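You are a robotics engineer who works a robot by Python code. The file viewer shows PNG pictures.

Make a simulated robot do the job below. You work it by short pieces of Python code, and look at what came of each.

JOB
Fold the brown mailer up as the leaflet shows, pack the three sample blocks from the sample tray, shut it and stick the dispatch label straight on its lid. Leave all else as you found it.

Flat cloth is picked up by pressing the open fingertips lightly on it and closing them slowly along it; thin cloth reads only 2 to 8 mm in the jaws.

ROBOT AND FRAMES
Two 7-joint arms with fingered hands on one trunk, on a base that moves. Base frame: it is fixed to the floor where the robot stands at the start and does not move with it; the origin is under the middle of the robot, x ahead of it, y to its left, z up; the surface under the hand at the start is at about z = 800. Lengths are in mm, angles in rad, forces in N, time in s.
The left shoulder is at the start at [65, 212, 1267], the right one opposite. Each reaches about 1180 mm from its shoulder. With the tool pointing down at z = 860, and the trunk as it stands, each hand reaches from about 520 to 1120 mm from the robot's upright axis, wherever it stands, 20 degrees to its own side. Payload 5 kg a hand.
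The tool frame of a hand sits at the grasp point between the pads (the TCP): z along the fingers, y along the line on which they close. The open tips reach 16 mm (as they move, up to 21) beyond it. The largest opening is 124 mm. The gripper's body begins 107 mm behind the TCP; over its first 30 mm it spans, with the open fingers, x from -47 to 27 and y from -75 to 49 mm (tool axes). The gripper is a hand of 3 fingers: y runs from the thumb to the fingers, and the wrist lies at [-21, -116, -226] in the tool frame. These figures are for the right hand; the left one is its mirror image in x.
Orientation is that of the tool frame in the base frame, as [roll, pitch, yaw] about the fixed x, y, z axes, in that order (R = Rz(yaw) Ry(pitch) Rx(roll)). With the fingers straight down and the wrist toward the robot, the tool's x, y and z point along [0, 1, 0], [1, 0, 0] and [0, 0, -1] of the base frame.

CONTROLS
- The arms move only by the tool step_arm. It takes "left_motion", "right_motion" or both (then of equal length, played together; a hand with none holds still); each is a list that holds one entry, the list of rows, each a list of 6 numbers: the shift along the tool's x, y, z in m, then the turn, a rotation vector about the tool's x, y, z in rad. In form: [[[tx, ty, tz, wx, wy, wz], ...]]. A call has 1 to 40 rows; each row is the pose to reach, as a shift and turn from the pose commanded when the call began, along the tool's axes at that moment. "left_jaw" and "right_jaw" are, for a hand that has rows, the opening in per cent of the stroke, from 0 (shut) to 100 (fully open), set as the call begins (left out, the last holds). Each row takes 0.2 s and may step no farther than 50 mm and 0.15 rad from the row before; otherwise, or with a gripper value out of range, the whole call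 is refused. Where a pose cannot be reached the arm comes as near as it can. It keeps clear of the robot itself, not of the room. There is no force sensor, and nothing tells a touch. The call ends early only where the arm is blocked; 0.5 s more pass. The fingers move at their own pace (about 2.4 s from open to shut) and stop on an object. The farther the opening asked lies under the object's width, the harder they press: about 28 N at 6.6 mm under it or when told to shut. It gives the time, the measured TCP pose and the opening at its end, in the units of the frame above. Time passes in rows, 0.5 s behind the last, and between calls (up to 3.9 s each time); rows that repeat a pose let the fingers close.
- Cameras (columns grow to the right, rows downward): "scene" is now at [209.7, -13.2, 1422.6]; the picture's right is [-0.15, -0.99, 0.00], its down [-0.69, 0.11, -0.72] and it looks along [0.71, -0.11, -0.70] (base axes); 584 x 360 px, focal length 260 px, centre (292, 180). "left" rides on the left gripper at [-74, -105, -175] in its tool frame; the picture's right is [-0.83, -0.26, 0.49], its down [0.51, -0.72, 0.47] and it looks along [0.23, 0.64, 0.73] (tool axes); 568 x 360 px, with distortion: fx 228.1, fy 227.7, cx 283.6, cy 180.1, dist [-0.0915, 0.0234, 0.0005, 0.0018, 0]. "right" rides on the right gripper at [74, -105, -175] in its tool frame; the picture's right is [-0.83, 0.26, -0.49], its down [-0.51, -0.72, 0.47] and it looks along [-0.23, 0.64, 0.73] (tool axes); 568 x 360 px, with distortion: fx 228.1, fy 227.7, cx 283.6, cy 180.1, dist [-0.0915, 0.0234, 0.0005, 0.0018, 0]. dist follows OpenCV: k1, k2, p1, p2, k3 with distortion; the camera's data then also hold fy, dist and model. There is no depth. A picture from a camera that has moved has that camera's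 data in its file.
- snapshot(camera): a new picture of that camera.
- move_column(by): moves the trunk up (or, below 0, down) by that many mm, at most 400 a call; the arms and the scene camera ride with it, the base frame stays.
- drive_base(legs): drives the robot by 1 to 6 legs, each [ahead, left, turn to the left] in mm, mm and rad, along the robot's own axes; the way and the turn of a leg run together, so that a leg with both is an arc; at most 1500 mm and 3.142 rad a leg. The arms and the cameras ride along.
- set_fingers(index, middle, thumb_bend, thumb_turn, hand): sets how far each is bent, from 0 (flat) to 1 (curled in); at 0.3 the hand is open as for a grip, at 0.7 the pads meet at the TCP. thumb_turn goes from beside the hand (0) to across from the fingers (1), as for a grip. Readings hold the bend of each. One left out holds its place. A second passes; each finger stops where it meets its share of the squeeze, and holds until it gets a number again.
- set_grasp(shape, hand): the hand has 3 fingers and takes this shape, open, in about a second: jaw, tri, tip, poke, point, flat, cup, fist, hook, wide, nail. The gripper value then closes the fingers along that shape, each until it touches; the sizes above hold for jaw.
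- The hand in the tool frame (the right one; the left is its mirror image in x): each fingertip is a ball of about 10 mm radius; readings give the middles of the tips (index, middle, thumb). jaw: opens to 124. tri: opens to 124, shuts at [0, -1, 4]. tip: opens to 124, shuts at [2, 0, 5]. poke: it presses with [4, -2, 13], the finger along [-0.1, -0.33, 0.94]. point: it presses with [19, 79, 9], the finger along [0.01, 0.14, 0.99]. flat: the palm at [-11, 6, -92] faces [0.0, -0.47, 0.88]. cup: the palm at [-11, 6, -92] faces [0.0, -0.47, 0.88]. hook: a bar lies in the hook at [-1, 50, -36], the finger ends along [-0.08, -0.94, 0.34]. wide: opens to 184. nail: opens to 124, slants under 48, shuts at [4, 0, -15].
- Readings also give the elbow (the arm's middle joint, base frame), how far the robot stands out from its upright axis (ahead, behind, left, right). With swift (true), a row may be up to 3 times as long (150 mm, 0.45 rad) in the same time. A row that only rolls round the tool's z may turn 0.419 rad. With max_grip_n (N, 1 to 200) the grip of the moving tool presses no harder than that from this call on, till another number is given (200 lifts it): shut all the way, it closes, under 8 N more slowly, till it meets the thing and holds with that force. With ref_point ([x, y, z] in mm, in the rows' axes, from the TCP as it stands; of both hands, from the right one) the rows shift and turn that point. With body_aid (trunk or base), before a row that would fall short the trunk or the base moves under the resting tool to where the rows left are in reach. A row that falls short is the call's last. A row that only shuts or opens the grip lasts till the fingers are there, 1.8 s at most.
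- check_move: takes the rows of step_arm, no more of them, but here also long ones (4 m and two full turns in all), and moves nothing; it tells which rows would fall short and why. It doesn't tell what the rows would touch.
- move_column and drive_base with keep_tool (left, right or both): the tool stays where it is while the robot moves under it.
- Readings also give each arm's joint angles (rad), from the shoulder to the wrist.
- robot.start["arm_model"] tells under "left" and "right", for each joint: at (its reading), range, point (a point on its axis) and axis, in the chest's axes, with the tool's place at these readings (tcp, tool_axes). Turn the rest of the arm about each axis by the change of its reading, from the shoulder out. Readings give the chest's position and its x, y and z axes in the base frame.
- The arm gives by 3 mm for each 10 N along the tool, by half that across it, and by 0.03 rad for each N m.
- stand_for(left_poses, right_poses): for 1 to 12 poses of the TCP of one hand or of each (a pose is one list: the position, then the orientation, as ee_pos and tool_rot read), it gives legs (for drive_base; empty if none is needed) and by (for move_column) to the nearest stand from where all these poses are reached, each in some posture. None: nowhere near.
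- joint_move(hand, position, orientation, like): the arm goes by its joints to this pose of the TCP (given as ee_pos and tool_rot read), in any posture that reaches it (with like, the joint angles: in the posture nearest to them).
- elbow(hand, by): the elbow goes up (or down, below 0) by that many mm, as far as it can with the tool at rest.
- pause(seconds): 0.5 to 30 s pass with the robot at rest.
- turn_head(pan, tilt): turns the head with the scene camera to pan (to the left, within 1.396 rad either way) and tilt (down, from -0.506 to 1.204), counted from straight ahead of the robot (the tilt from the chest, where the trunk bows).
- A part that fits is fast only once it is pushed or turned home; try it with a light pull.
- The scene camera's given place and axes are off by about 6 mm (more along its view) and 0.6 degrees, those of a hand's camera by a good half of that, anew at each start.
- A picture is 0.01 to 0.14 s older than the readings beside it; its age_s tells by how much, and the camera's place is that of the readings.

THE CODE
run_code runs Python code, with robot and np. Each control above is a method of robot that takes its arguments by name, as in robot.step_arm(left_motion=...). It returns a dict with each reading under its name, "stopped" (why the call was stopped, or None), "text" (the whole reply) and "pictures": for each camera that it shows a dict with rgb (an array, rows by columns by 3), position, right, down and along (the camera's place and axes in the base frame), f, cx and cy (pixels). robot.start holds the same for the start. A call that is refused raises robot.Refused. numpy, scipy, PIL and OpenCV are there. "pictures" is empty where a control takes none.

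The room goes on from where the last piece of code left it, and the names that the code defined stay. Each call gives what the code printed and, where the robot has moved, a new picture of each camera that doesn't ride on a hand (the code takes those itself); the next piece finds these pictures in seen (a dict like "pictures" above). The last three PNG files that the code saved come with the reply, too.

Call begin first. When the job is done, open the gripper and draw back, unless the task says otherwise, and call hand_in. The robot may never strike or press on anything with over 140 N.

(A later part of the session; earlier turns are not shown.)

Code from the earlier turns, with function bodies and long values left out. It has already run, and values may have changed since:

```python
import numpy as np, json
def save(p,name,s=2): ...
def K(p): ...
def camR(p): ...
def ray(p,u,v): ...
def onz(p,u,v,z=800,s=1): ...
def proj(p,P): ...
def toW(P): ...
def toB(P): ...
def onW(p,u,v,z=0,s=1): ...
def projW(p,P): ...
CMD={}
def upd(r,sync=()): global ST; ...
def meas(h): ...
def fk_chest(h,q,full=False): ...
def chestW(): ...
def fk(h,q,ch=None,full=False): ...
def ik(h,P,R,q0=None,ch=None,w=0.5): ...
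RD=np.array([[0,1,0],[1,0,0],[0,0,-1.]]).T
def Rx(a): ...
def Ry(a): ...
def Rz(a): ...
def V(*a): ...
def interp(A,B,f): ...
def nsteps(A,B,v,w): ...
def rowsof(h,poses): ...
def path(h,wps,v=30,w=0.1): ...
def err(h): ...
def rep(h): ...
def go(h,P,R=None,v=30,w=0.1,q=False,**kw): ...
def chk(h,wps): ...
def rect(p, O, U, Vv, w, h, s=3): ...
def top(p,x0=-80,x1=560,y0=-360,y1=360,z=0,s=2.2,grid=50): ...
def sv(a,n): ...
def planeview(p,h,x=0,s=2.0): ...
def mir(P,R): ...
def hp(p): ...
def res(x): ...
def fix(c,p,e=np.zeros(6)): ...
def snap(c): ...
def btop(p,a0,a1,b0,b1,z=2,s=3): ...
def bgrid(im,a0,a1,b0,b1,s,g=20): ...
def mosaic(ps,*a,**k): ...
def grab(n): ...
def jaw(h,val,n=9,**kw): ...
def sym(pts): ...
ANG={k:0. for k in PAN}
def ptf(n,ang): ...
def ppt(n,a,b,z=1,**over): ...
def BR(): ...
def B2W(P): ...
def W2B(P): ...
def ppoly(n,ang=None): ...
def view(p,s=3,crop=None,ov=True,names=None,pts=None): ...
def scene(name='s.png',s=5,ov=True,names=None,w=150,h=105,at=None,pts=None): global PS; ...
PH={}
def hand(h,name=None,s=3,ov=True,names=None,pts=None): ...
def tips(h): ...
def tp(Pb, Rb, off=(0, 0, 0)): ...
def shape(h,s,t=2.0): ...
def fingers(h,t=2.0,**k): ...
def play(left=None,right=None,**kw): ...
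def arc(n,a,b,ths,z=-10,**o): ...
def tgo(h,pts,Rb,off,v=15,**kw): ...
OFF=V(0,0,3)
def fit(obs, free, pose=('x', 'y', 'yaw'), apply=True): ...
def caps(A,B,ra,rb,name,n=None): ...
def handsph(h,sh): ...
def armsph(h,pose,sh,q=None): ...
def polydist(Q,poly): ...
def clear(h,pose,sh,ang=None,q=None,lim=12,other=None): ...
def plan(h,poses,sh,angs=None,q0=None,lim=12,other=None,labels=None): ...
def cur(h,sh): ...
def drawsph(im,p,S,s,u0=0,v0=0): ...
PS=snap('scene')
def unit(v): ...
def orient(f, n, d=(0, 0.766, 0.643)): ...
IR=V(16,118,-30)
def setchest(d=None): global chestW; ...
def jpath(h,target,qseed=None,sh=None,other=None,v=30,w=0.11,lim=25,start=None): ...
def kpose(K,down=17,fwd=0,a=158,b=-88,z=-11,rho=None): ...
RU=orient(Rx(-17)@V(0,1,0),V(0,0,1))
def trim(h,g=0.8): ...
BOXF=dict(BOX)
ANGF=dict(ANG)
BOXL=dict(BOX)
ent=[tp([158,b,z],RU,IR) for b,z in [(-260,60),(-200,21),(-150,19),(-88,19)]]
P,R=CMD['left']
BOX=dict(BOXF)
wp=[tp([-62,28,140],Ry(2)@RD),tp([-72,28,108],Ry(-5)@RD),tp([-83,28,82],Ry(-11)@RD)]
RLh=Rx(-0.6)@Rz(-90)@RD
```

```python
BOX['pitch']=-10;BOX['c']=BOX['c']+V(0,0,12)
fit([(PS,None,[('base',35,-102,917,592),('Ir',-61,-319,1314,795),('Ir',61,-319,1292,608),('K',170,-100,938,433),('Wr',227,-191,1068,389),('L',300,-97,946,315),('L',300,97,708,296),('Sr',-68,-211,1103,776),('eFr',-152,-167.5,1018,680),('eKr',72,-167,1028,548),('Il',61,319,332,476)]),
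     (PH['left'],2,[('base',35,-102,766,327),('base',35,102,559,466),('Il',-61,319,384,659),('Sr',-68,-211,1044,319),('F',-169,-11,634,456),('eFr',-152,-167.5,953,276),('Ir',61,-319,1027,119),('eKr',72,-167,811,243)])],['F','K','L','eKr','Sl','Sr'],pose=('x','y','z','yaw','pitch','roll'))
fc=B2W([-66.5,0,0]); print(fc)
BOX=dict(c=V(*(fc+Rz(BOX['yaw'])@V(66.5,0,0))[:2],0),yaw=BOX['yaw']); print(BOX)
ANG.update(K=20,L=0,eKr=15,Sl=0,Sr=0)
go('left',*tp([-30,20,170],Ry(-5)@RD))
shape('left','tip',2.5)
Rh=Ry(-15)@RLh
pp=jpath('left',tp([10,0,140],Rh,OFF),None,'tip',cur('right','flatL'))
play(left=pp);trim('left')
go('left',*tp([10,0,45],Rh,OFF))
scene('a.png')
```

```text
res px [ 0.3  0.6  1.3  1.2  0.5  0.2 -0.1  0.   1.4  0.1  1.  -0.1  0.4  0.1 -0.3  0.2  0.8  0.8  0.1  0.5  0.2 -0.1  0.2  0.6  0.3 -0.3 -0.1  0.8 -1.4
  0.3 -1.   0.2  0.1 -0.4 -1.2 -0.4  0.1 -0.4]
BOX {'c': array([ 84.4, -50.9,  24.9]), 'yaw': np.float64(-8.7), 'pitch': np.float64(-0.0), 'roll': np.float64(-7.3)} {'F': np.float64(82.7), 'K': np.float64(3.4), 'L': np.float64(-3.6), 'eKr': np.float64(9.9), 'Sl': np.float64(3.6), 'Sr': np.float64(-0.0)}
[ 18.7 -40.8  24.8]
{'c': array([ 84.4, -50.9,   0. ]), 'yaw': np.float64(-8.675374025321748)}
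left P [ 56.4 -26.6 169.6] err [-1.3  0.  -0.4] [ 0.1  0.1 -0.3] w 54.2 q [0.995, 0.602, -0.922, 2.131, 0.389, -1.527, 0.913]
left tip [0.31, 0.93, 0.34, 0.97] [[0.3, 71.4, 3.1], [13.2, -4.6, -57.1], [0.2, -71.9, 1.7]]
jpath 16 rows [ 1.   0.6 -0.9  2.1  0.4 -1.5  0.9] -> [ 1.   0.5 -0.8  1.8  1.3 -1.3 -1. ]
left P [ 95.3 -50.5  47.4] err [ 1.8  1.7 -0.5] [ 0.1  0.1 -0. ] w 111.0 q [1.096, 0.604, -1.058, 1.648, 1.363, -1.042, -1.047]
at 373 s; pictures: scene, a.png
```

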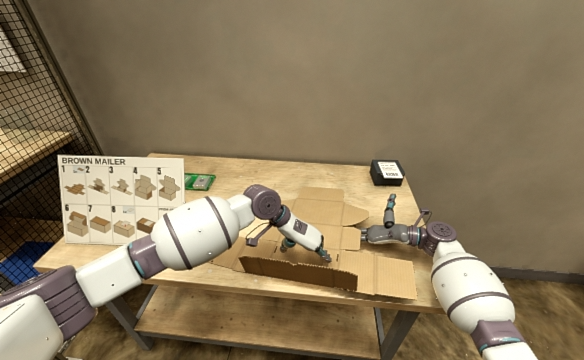

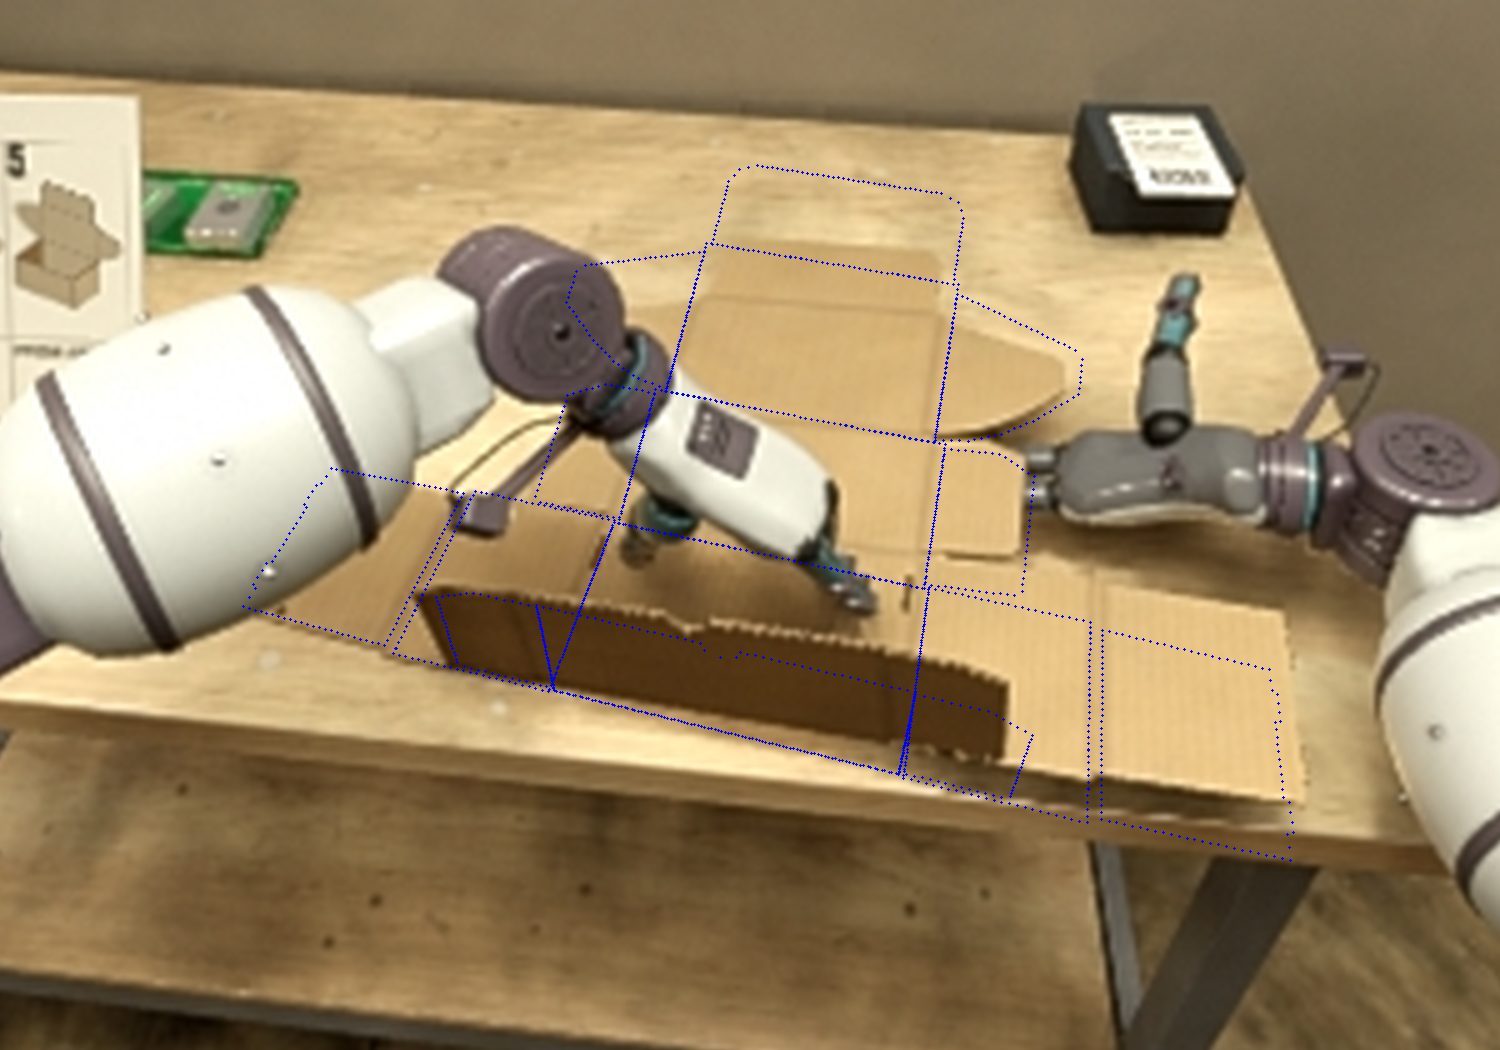

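```python
for z in (25,14,8):
    go('left',*tp([10,0,z],Rh,OFF),v=6); print(tips('left').round(1).tolist())
scene('a.png');hand('left',s=2);print(tips('right'))
```

```text
left P [ 94.3 -51.4  28. ] err [0.8 0.8 0.1] [-0.1  0.1  0.1] w 111.0 q [1.075, 0.597, -1.061, 1.63, 1.354, -1.021, -1.066]
[[10.9, -70.5, 26.0], [8.0, 6.3, 86.5], [10.6, 72.8, 25.5]]
left P [ 93.2 -53.8  21.8] err [-0.3 -1.5  4.9] [0.  0.1 0.1] w 107.3 q [1.068, 0.592, -1.063, 1.618, 1.351, -1.012, -1.075]
[[9.0, -72.4, 20.5], [7.2, 3.7, 80.3], [10.4, 70.8, 19.4]]
left P [ 92.3 -53.8  16.1] err [-1.2 -1.5  5.2] [-0.3  0.2 -0.1] w 107.5 q [1.061, 0.588, -1.063, 1.609, 1.356, -1.007, -1.089]
[[8.7, -65.8, 11.5], [6.4, 3.8, 74.6], [8.7, 71.6, 14.0]]
[[ 154.7  -86.    20.6]
 [ 123.   -75.4    9.8]
 [ 267.2 -252.8  126.1]]
at 379 s; pictures: scene, a.png, left.png
```

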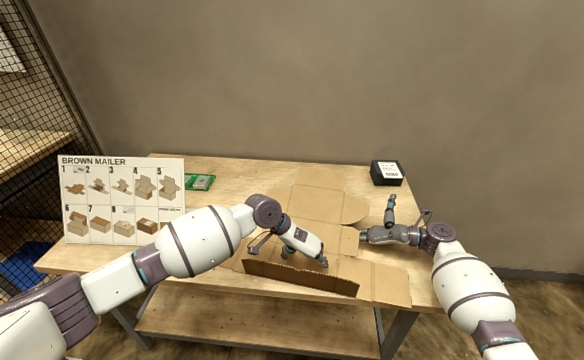

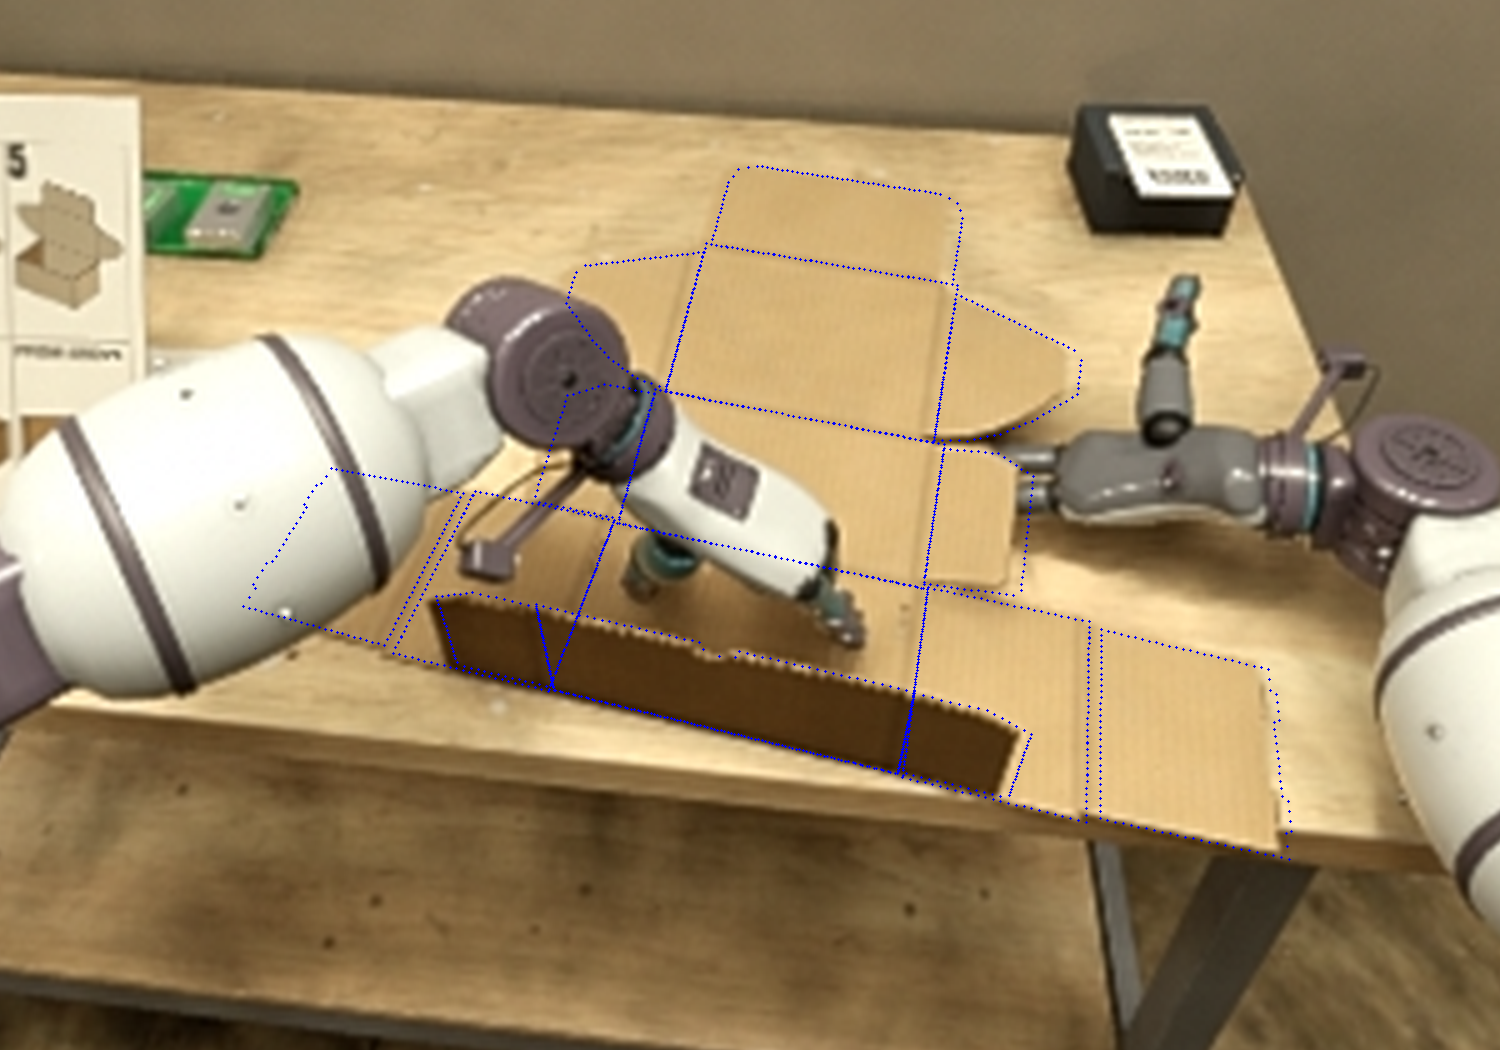

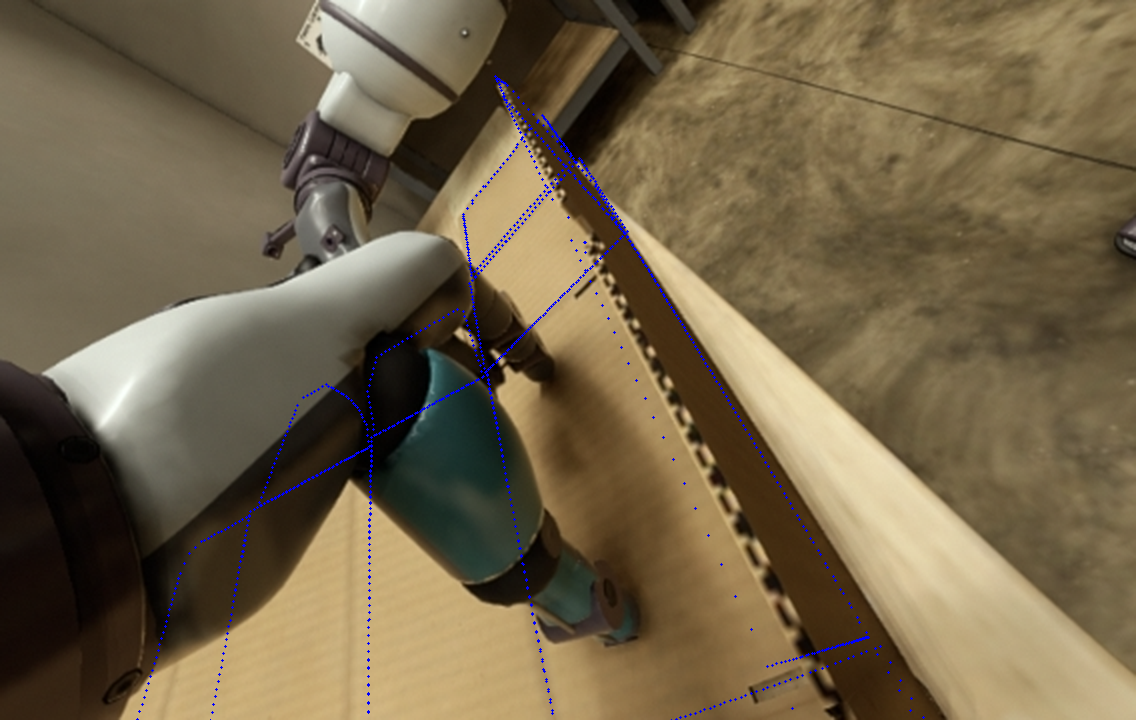

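```python
BOX['c']=BOX['c']+Rz(BOX['yaw'])@V(-0.5,6,0)
Ks=[(25,17,0,8),(32,17,-2,22),(40,17,-4,35),(50,17,-5,48),(60,17,-5,60)]
KP=[kpose(K,d,f,a=155,b=-84,rho=r) for K,d,f,r in Ks]
plan('right',KP,'flatL',[{'K':k[0],'eKr':20} for k in Ks],labels=Ks,other=cur('left','tip'))
play(right=path('right',KP,v=8,w=0.07));rep('right');rep('left');print(tips('right'),tips('left'))
ANG.update(K=60,eKr=5);scene('a.png')
KP=[kpose(K,17,-5,a=155,b=-84) for K in range(65,96,5)]
play(right=path('right',KP,v=8,w=0.09));rep('right');rep('left');print(tips('right'),tips('left'))
ANG.update(K=95,eKr=0);scene('b.png',at=[20,0,120])
```

```text
(25, 17, 0, 8) e0 [ 0.8  0.4 -0.3  1.1  2.  -1.4  1.4] el [-298. -456.  161.] K/mid2:-8 eKr/mid2:-8 K/idx2:-3 eKr/idx2:-3 L/idx2:6 table/mid3:6 Wr/idx2:7
(32, 17, -2, 22) e0 [ 0.8  0.4 -0.3  1.1  2.  -1.5  1.1] el [-290. -456.  167.] K/idx2:-2 K/mid2:-2 eKr/idx2:-2 eKr/mid2:-2 L/idx2:5 Wr/idx2:5 table/mid3:9
(40, 17, -4, 35) e0 [ 0.8  0.4 -0.3  1.   2.  -1.5  0.9] el [-282. -456.  173.] K/idx2:-1 eKr/idx2:-1 K/mid2:1 eKr/mid2:1 Wr/idx2:3 L/idx2:5
(50, 17, -5, 48) e0 [ 0.8  0.4 -0.3  1.1  1.9 -1.6  0.7] el [-281. -459.  175.] K/idx2:1 eKr/idx2:1 K/mid2:4 Wr/idx2:4 eKr/mid2:4 L/idx2:5
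(60, 17, -5, 60) e0 [ 0.8  0.4 -0.3  1.1  1.9 -1.6  0.5] el [-287. -464.  173.] K/idx3:1 eKr/idx2:2 Wr/idx2:5 K/mid2:6 L/idx2:6 eKr/mid2:6
right P [  96.2 -197.5  127.1] err [1.4 0.1 0.5] [-0.2  0.3 -0.7] w 212.8 q [0.812, 0.41, -0.309, 1.112, 1.89, -1.613, 0.553]
left P [ 94.8 -53.3  16.3] err [ 1.3 -1.   5.4] [-0.   0.1 -0.1] w 103.4 q [1.065, 0.588, -1.065, 1.609, 1.353, -1.012, -1.089]
[[ 129.2  -84.3   67.7]
 [ 109.8  -80.9   39.8]
 [ 148.5 -224.9  247.6]] [[ 11.3 -67.4  11.4]
 [  9.3  -1.5  74.8]
 [ 10.3  60.7  13.6]]
right P [  39.4 -204.3   91.7] err [-0.3  2.2  1.5] [-0.2  0.1 -0.5] w 214.1 q [0.744, 0.449, -0.314, 1.257, 1.798, -1.611, 0.04]
left P [ 94.8 -53.3  16.4] err [ 1.2 -1.   5.5] [ 0.   0.  -0.1] w 104.0 q [1.075, 0.592, -1.079, 1.609, 1.361, -1.002, -1.086]
[[  74.7  -84.2   86.8]
 [  75.6  -77.9   57.3]
 [  24.7 -231.8  255.1]] [[ 11.1 -67.6  11. ]
 [  9.1  -1.6  74.9]
 [ 10.2  60.5  12.7]]
at 389 s; pictures: scene, a.png, b.png
```

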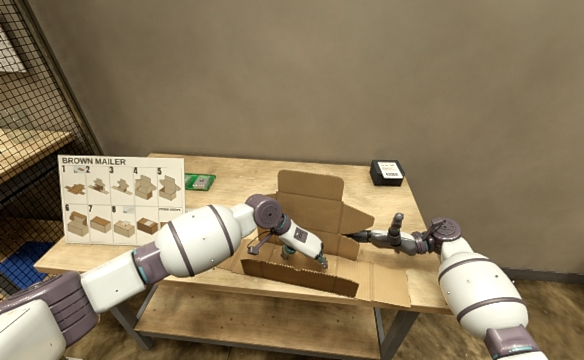

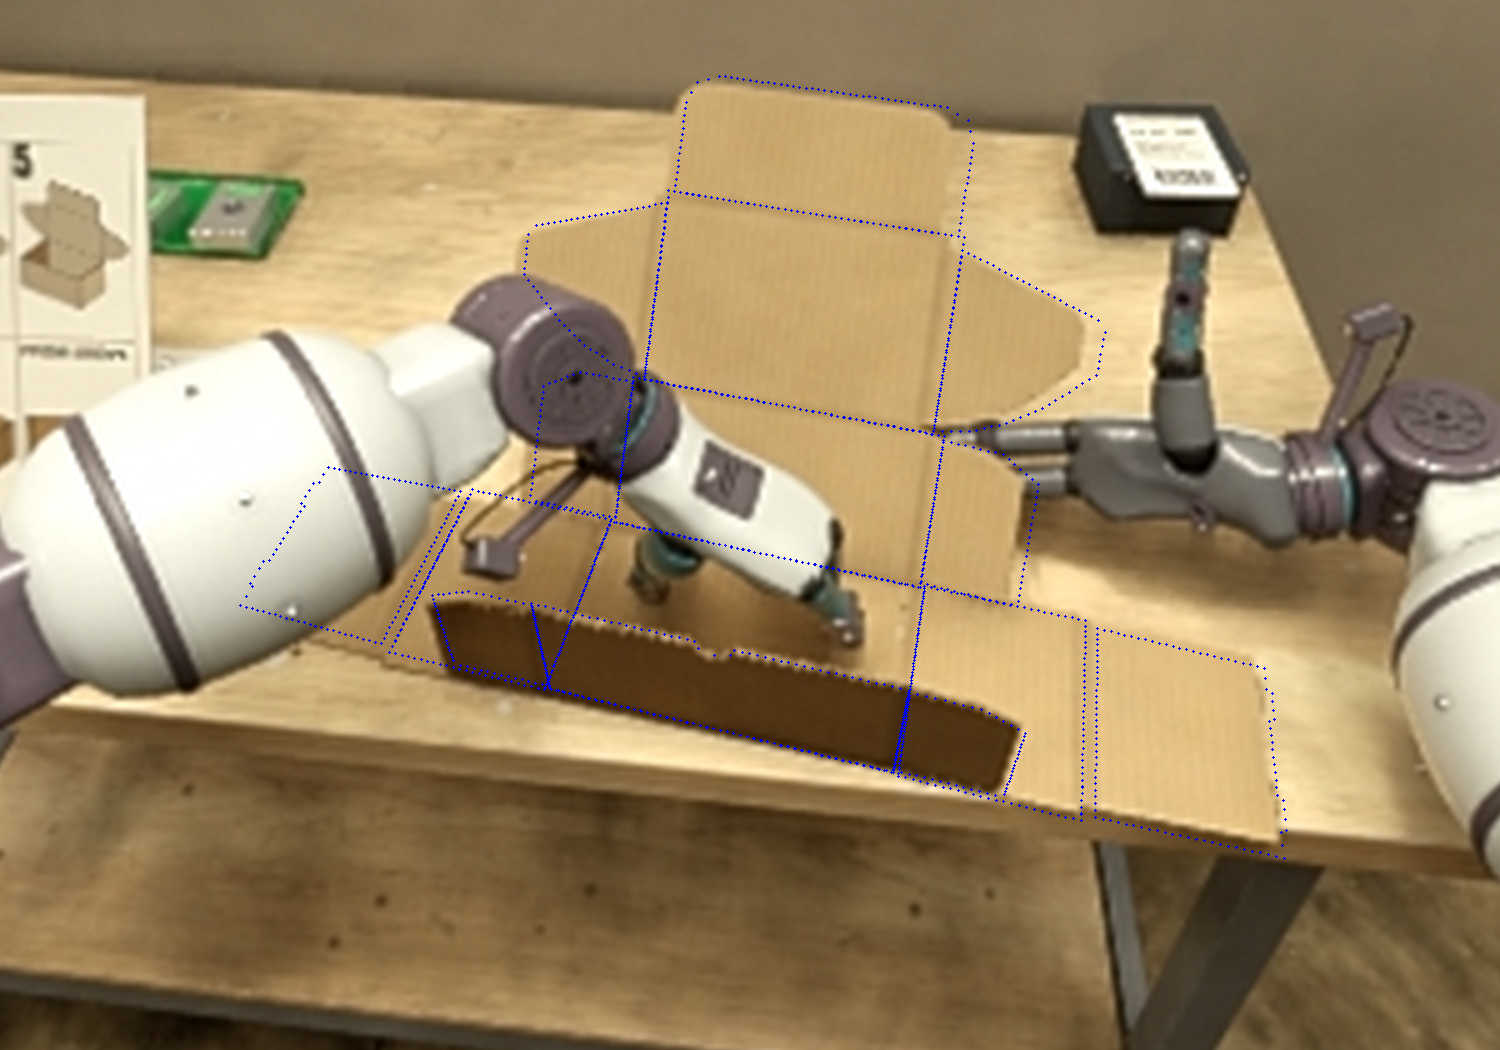

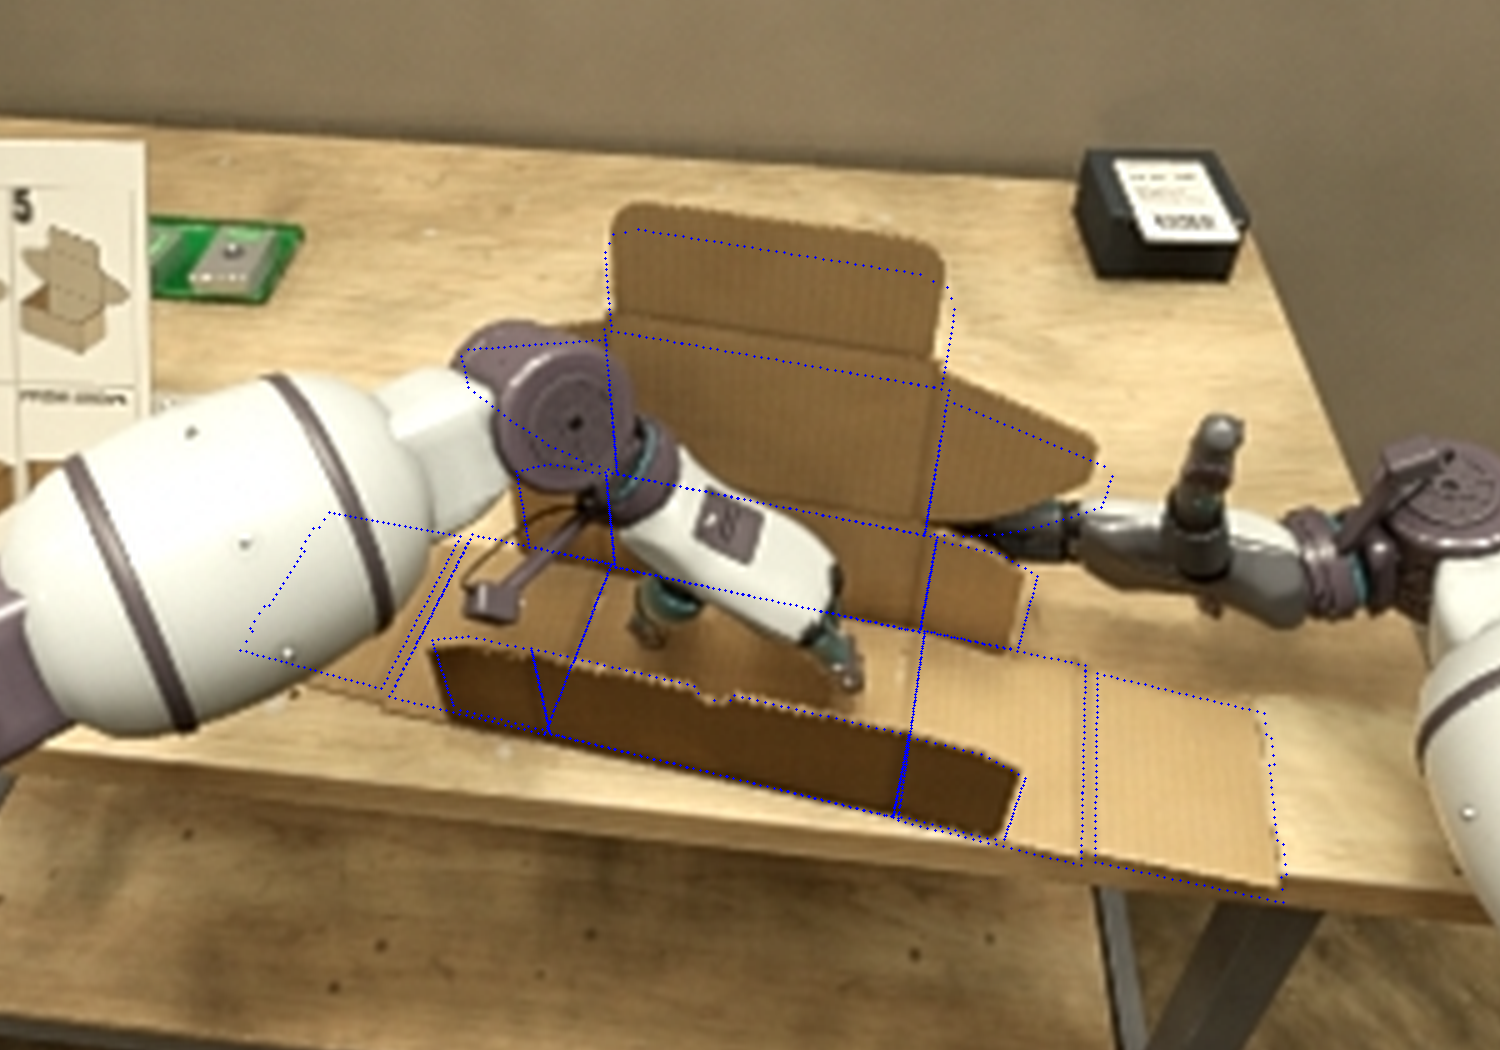

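```python
KP=[kpose(K,17,-5,a=155,b=-84) for K in (100,105)]
play(right=path('right',KP,v=8,w=0.09))
KP=[kpose(K,17,-5,a=155,b=-84) for K in range(100,57,-6)]
play(right=path('right',KP,v=10,w=0.11))
ANG.update(K=62)
go('left',*tp([10,0,30],Rh,OFF),v=8)
go('left',*tp([-15,0,135],Rh,OFF),v=20)
scene('a.png',at=[20,0,120]);hand('left',s=2)
```

```text
left P [ 94.4 -48.1  35.7] err [ 0.5 -1.9  2.8] [0.  0.1 0. ] w 116.1 q [1.087, 0.609, -1.068, 1.637, 1.367, -1.023, -1.065]
left P [ 69.3 -40.8 139.1] err [0.1 1.7 1.2] [0.  0.1 0. ] w 124.3 q [1.155, 0.675, -1.014, 1.822, 1.388, -1.131, -0.909]
at 399 s; pictures: scene, a.png, left.png
```

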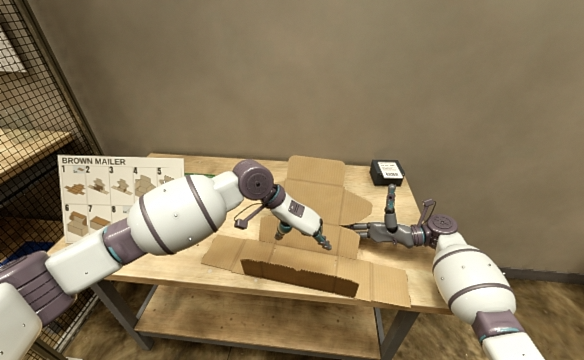

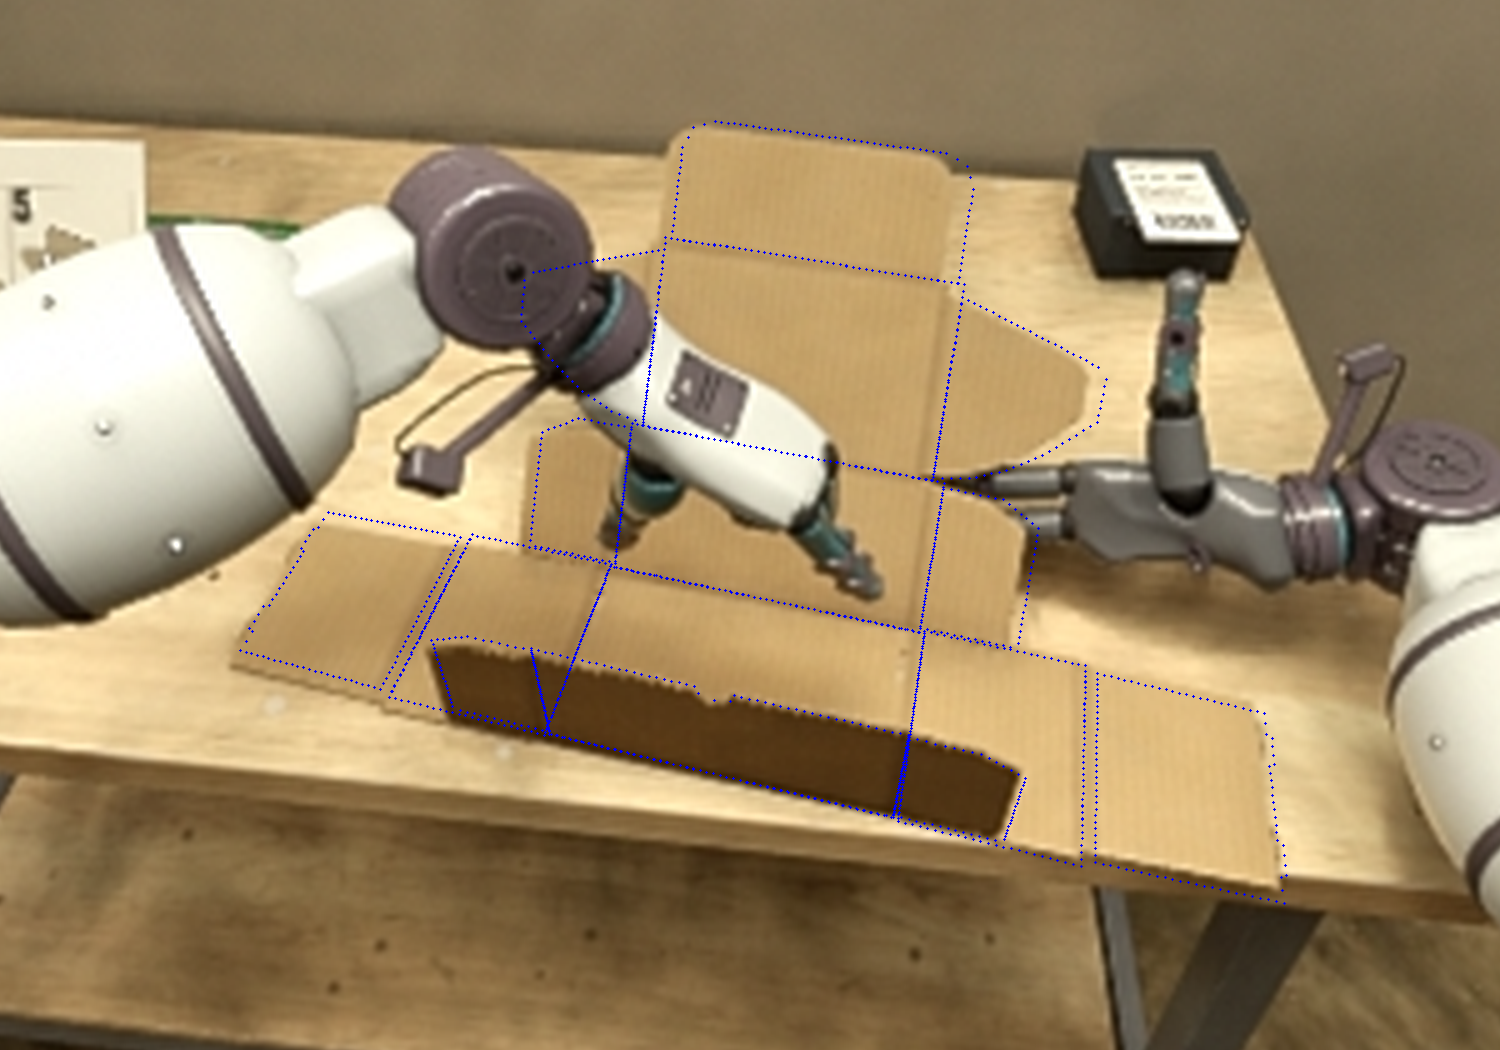

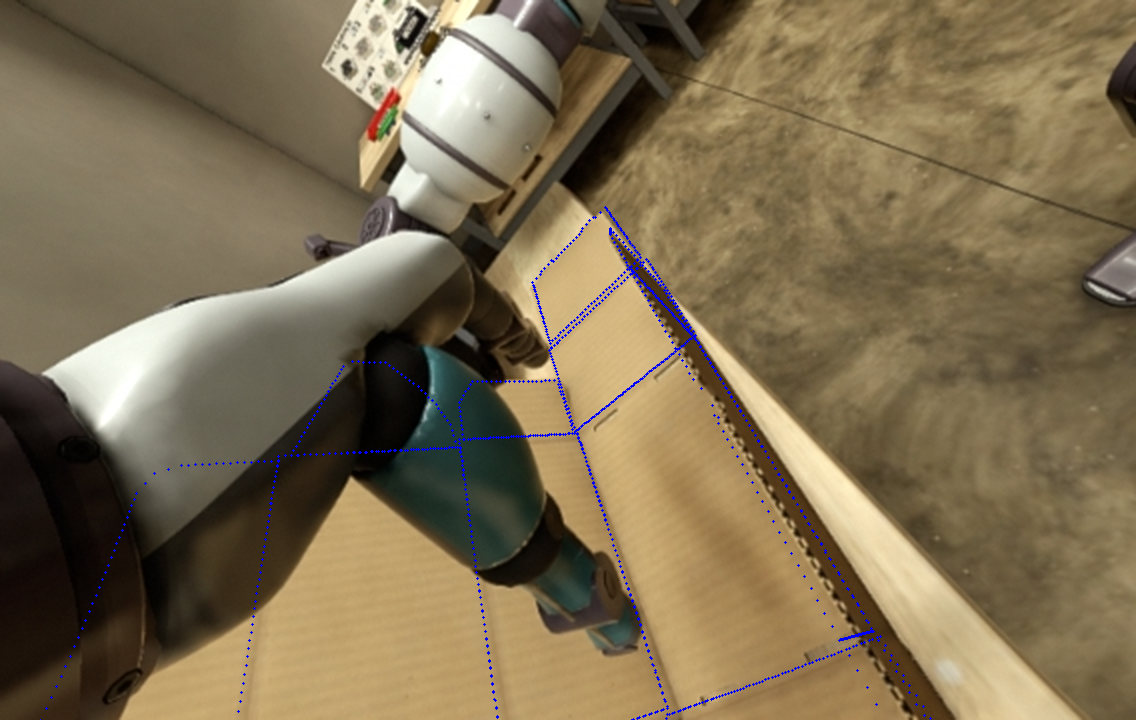

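```python
fit([(PS,None,[('Ir',-61,-319,1282,890),('Il',-61,319,230,666),('K',170,-100,925,477),('Wr',227,-191,1085,416),('L',300,-97,949,282),('eFr',-152,-167.5,1022,772),('F',-169,-11,733,697),('eFl',-152,167.5,428,651)]),
     (PH['left'],2,[('base',35,-102,605,421),('base',-35,-102,665,369),('base',-35,102,823,654),('base',35,102,692,703),('Ir',61,-319,540,279)])],['F','K','L'])
Rb=Ry(-30)@RLh
wp=[tp([-110,-25,135],Ry(-20)@RLh,OFF),tp([-105,-25,40],Rb,OFF),tp([-82,-25,17],Rb,OFF)]
plan('left',wp+wp[-1:],'tip',[{},{},{},{'K':130}],other=cur('right','flatL'))
Ks=[(90,17,-5),(105,15,-2),(120,14,0),(138,14,3)]
plan('right',[kpose(K,d,f,a=150,b=-75) for K,d,f in Ks],'flatL',[{'K':k[0]} for k in Ks],labels=Ks,other=armsph('left',wp[-1],'tip'))
play(left=path('left',wp,v=20));trim('left');print(tips('left'))
scene('a.png',at=[20,0,120])
```

```text
res px [-1.1  0.6 -0.1 -1.7  0.2 -0.1 -0.   0.2  0.4 -0.1 -0.5  0.4 -1.1 -0.2 -1.  -1.1 -0.4  0.1  0.8  0.7 -0.6 -0.7 11.  -3.5 -4.7  4.5]
BOX {'c': array([ 84.5, -40.3,   0. ]), 'yaw': np.float64(-7.6)} {'F': np.float64(82.3), 'K': np.float64(60.0), 'L': np.float64(3.6)}
0 e0 [ 1.   0.8 -1.   2.1  1.2 -1.1 -0.7] el [-285.  454.  280.] 
1 e0 [ 0.9  0.8 -1.1  2.1  0.9 -0.8 -0.8] el [-333.  456.  241.] 
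2 e0 [ 0.9  0.8 -1.1  2.   0.9 -0.8 -0.9] el [-325.  444.  234.] F/th3:1 F/idx3:2 F/mid1:3 table/th3:6 eFr/idx3:7 table/idx3:7 base/idx3:11 base/th3:11
3 e0 [ 0.9  0.8 -1.1  2.   0.9 -0.8 -0.9] el [-325.  444.  234.] T/wrist:-22 F/th3:1 F/idx3:2 F/mid1:3 T/flange:3 table/th3:6 eFr/idx3:7 table/idx3:7 base/idx3:11 base/th3:11
(90, 17, -5) e0 [ 0.8  0.4 -0.3  1.2  1.8 -1.6  0.1] el [-304. -467.  161.] K/idx3:1 K/mid3:4 eKr/idx2:7 eKr/mid2:9 L/idx2:10 Wr/idx2:11
(105, 15, -2) e0 [ 0.7  0.4 -0.3  1.3  1.8 -1.6 -0.1] el [-331. -471.  147.] K/idx3:1 K/mid3:3 eKr/idx2:7 eKr/mid2:9 L/idx2:11
(120, 14, 0) e0 [ 0.7  0.4 -0.3  1.3  1.7 -1.5 -0.4] el [-353. -474.  137.] K/idx3:1 K/mid3:3 eKr/idx2:7 eKr/mid2:10
(138, 14, 3) e0 [ 0.6  0.4 -0.3  1.4  1.6 -1.4 -0.7] el [-381. -478.  126.] K/idx3:1 K/mid3:3 eKr/idx2:8 eKr/mid2:10
[[ -83.5  -96.    17.8]
 [-100.4  -19.3   76.3]
 [ -81.8   46.2   17.2]]
at 402 s; pictures: scene, a.png
```

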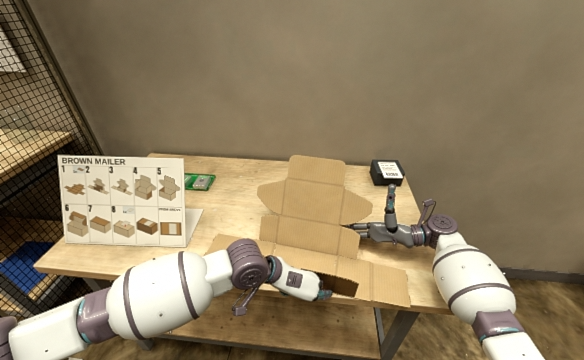

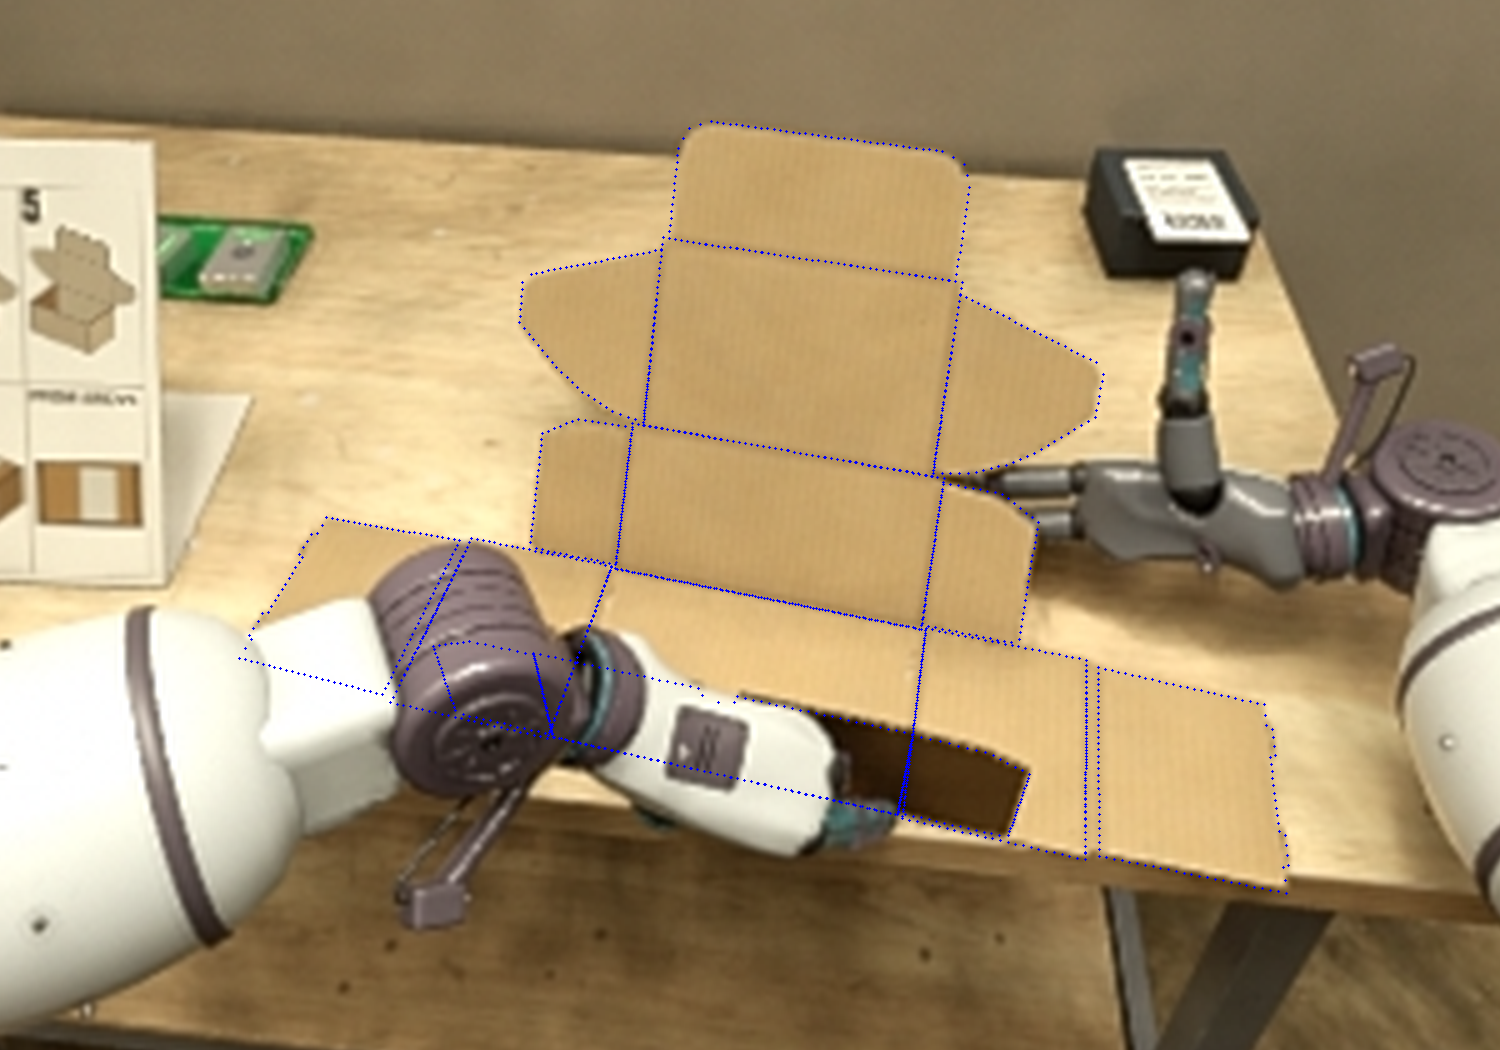

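```python
Rb=Ry(-45)@RLh
go('left',*tp([-82,-25,17],Rb,OFF),v=10,w=0.06)
def kp(K,**k): 
    d=np.interp(K,[90,105,140],[17,15,14]);f=np.interp(K,[90,105,140],[-5,-2,3]); return kpose(K,d,f,a=150,b=-75,**k)
play(right=path('right',[kp(K) for K in range(56,101,4)],v=8,w=0.09))
ANG.update(K=95,L=0);scene('a.png',at=[20,0,120])
play(right=path('right',[kp(K) for K in range(104,121,4)],v=8,w=0.09))
ANG.update(K=115,L=0);scene('b.png',at=[20,0,120]);rep('right');rep('left');print(tips('right'),tips('left'))
hand('right',s=2)
```

```text
left P [ -0.2 -53.1  20.2] err [2.  0.8 1.1] [-0.1  0.  -0.1] w 124.3 q [0.754, 0.785, -1.063, 2.046, 0.639, -0.593, -0.852]
right P [  20.  -190.1   38.5] err [-0.2  2.3  1.5] [-0.1  0.1 -1. ] w 205.8 q [0.641, 0.44, -0.283, 1.367, 1.705, -1.489, -0.363]
left P [ -2.5 -53.3  20.5] err [-0.3  0.6  1.4] [-0.3 -0.  -0.6] w 115.4 q [0.759, 0.789, -1.068, 2.049, 0.649, -0.588, -0.859]
[[  27.8  -72.3   85.9]
 [  50.1  -68.3   49.3]
 [ -68.5 -233.4  202.4]] [[ -82.2  -86.    17.3]
 [-115.5  -18.7   70.1]
 [ -81.8   46.6   17.8]]
at 411 s; pictures: scene, a.png, b.png, right.png
```

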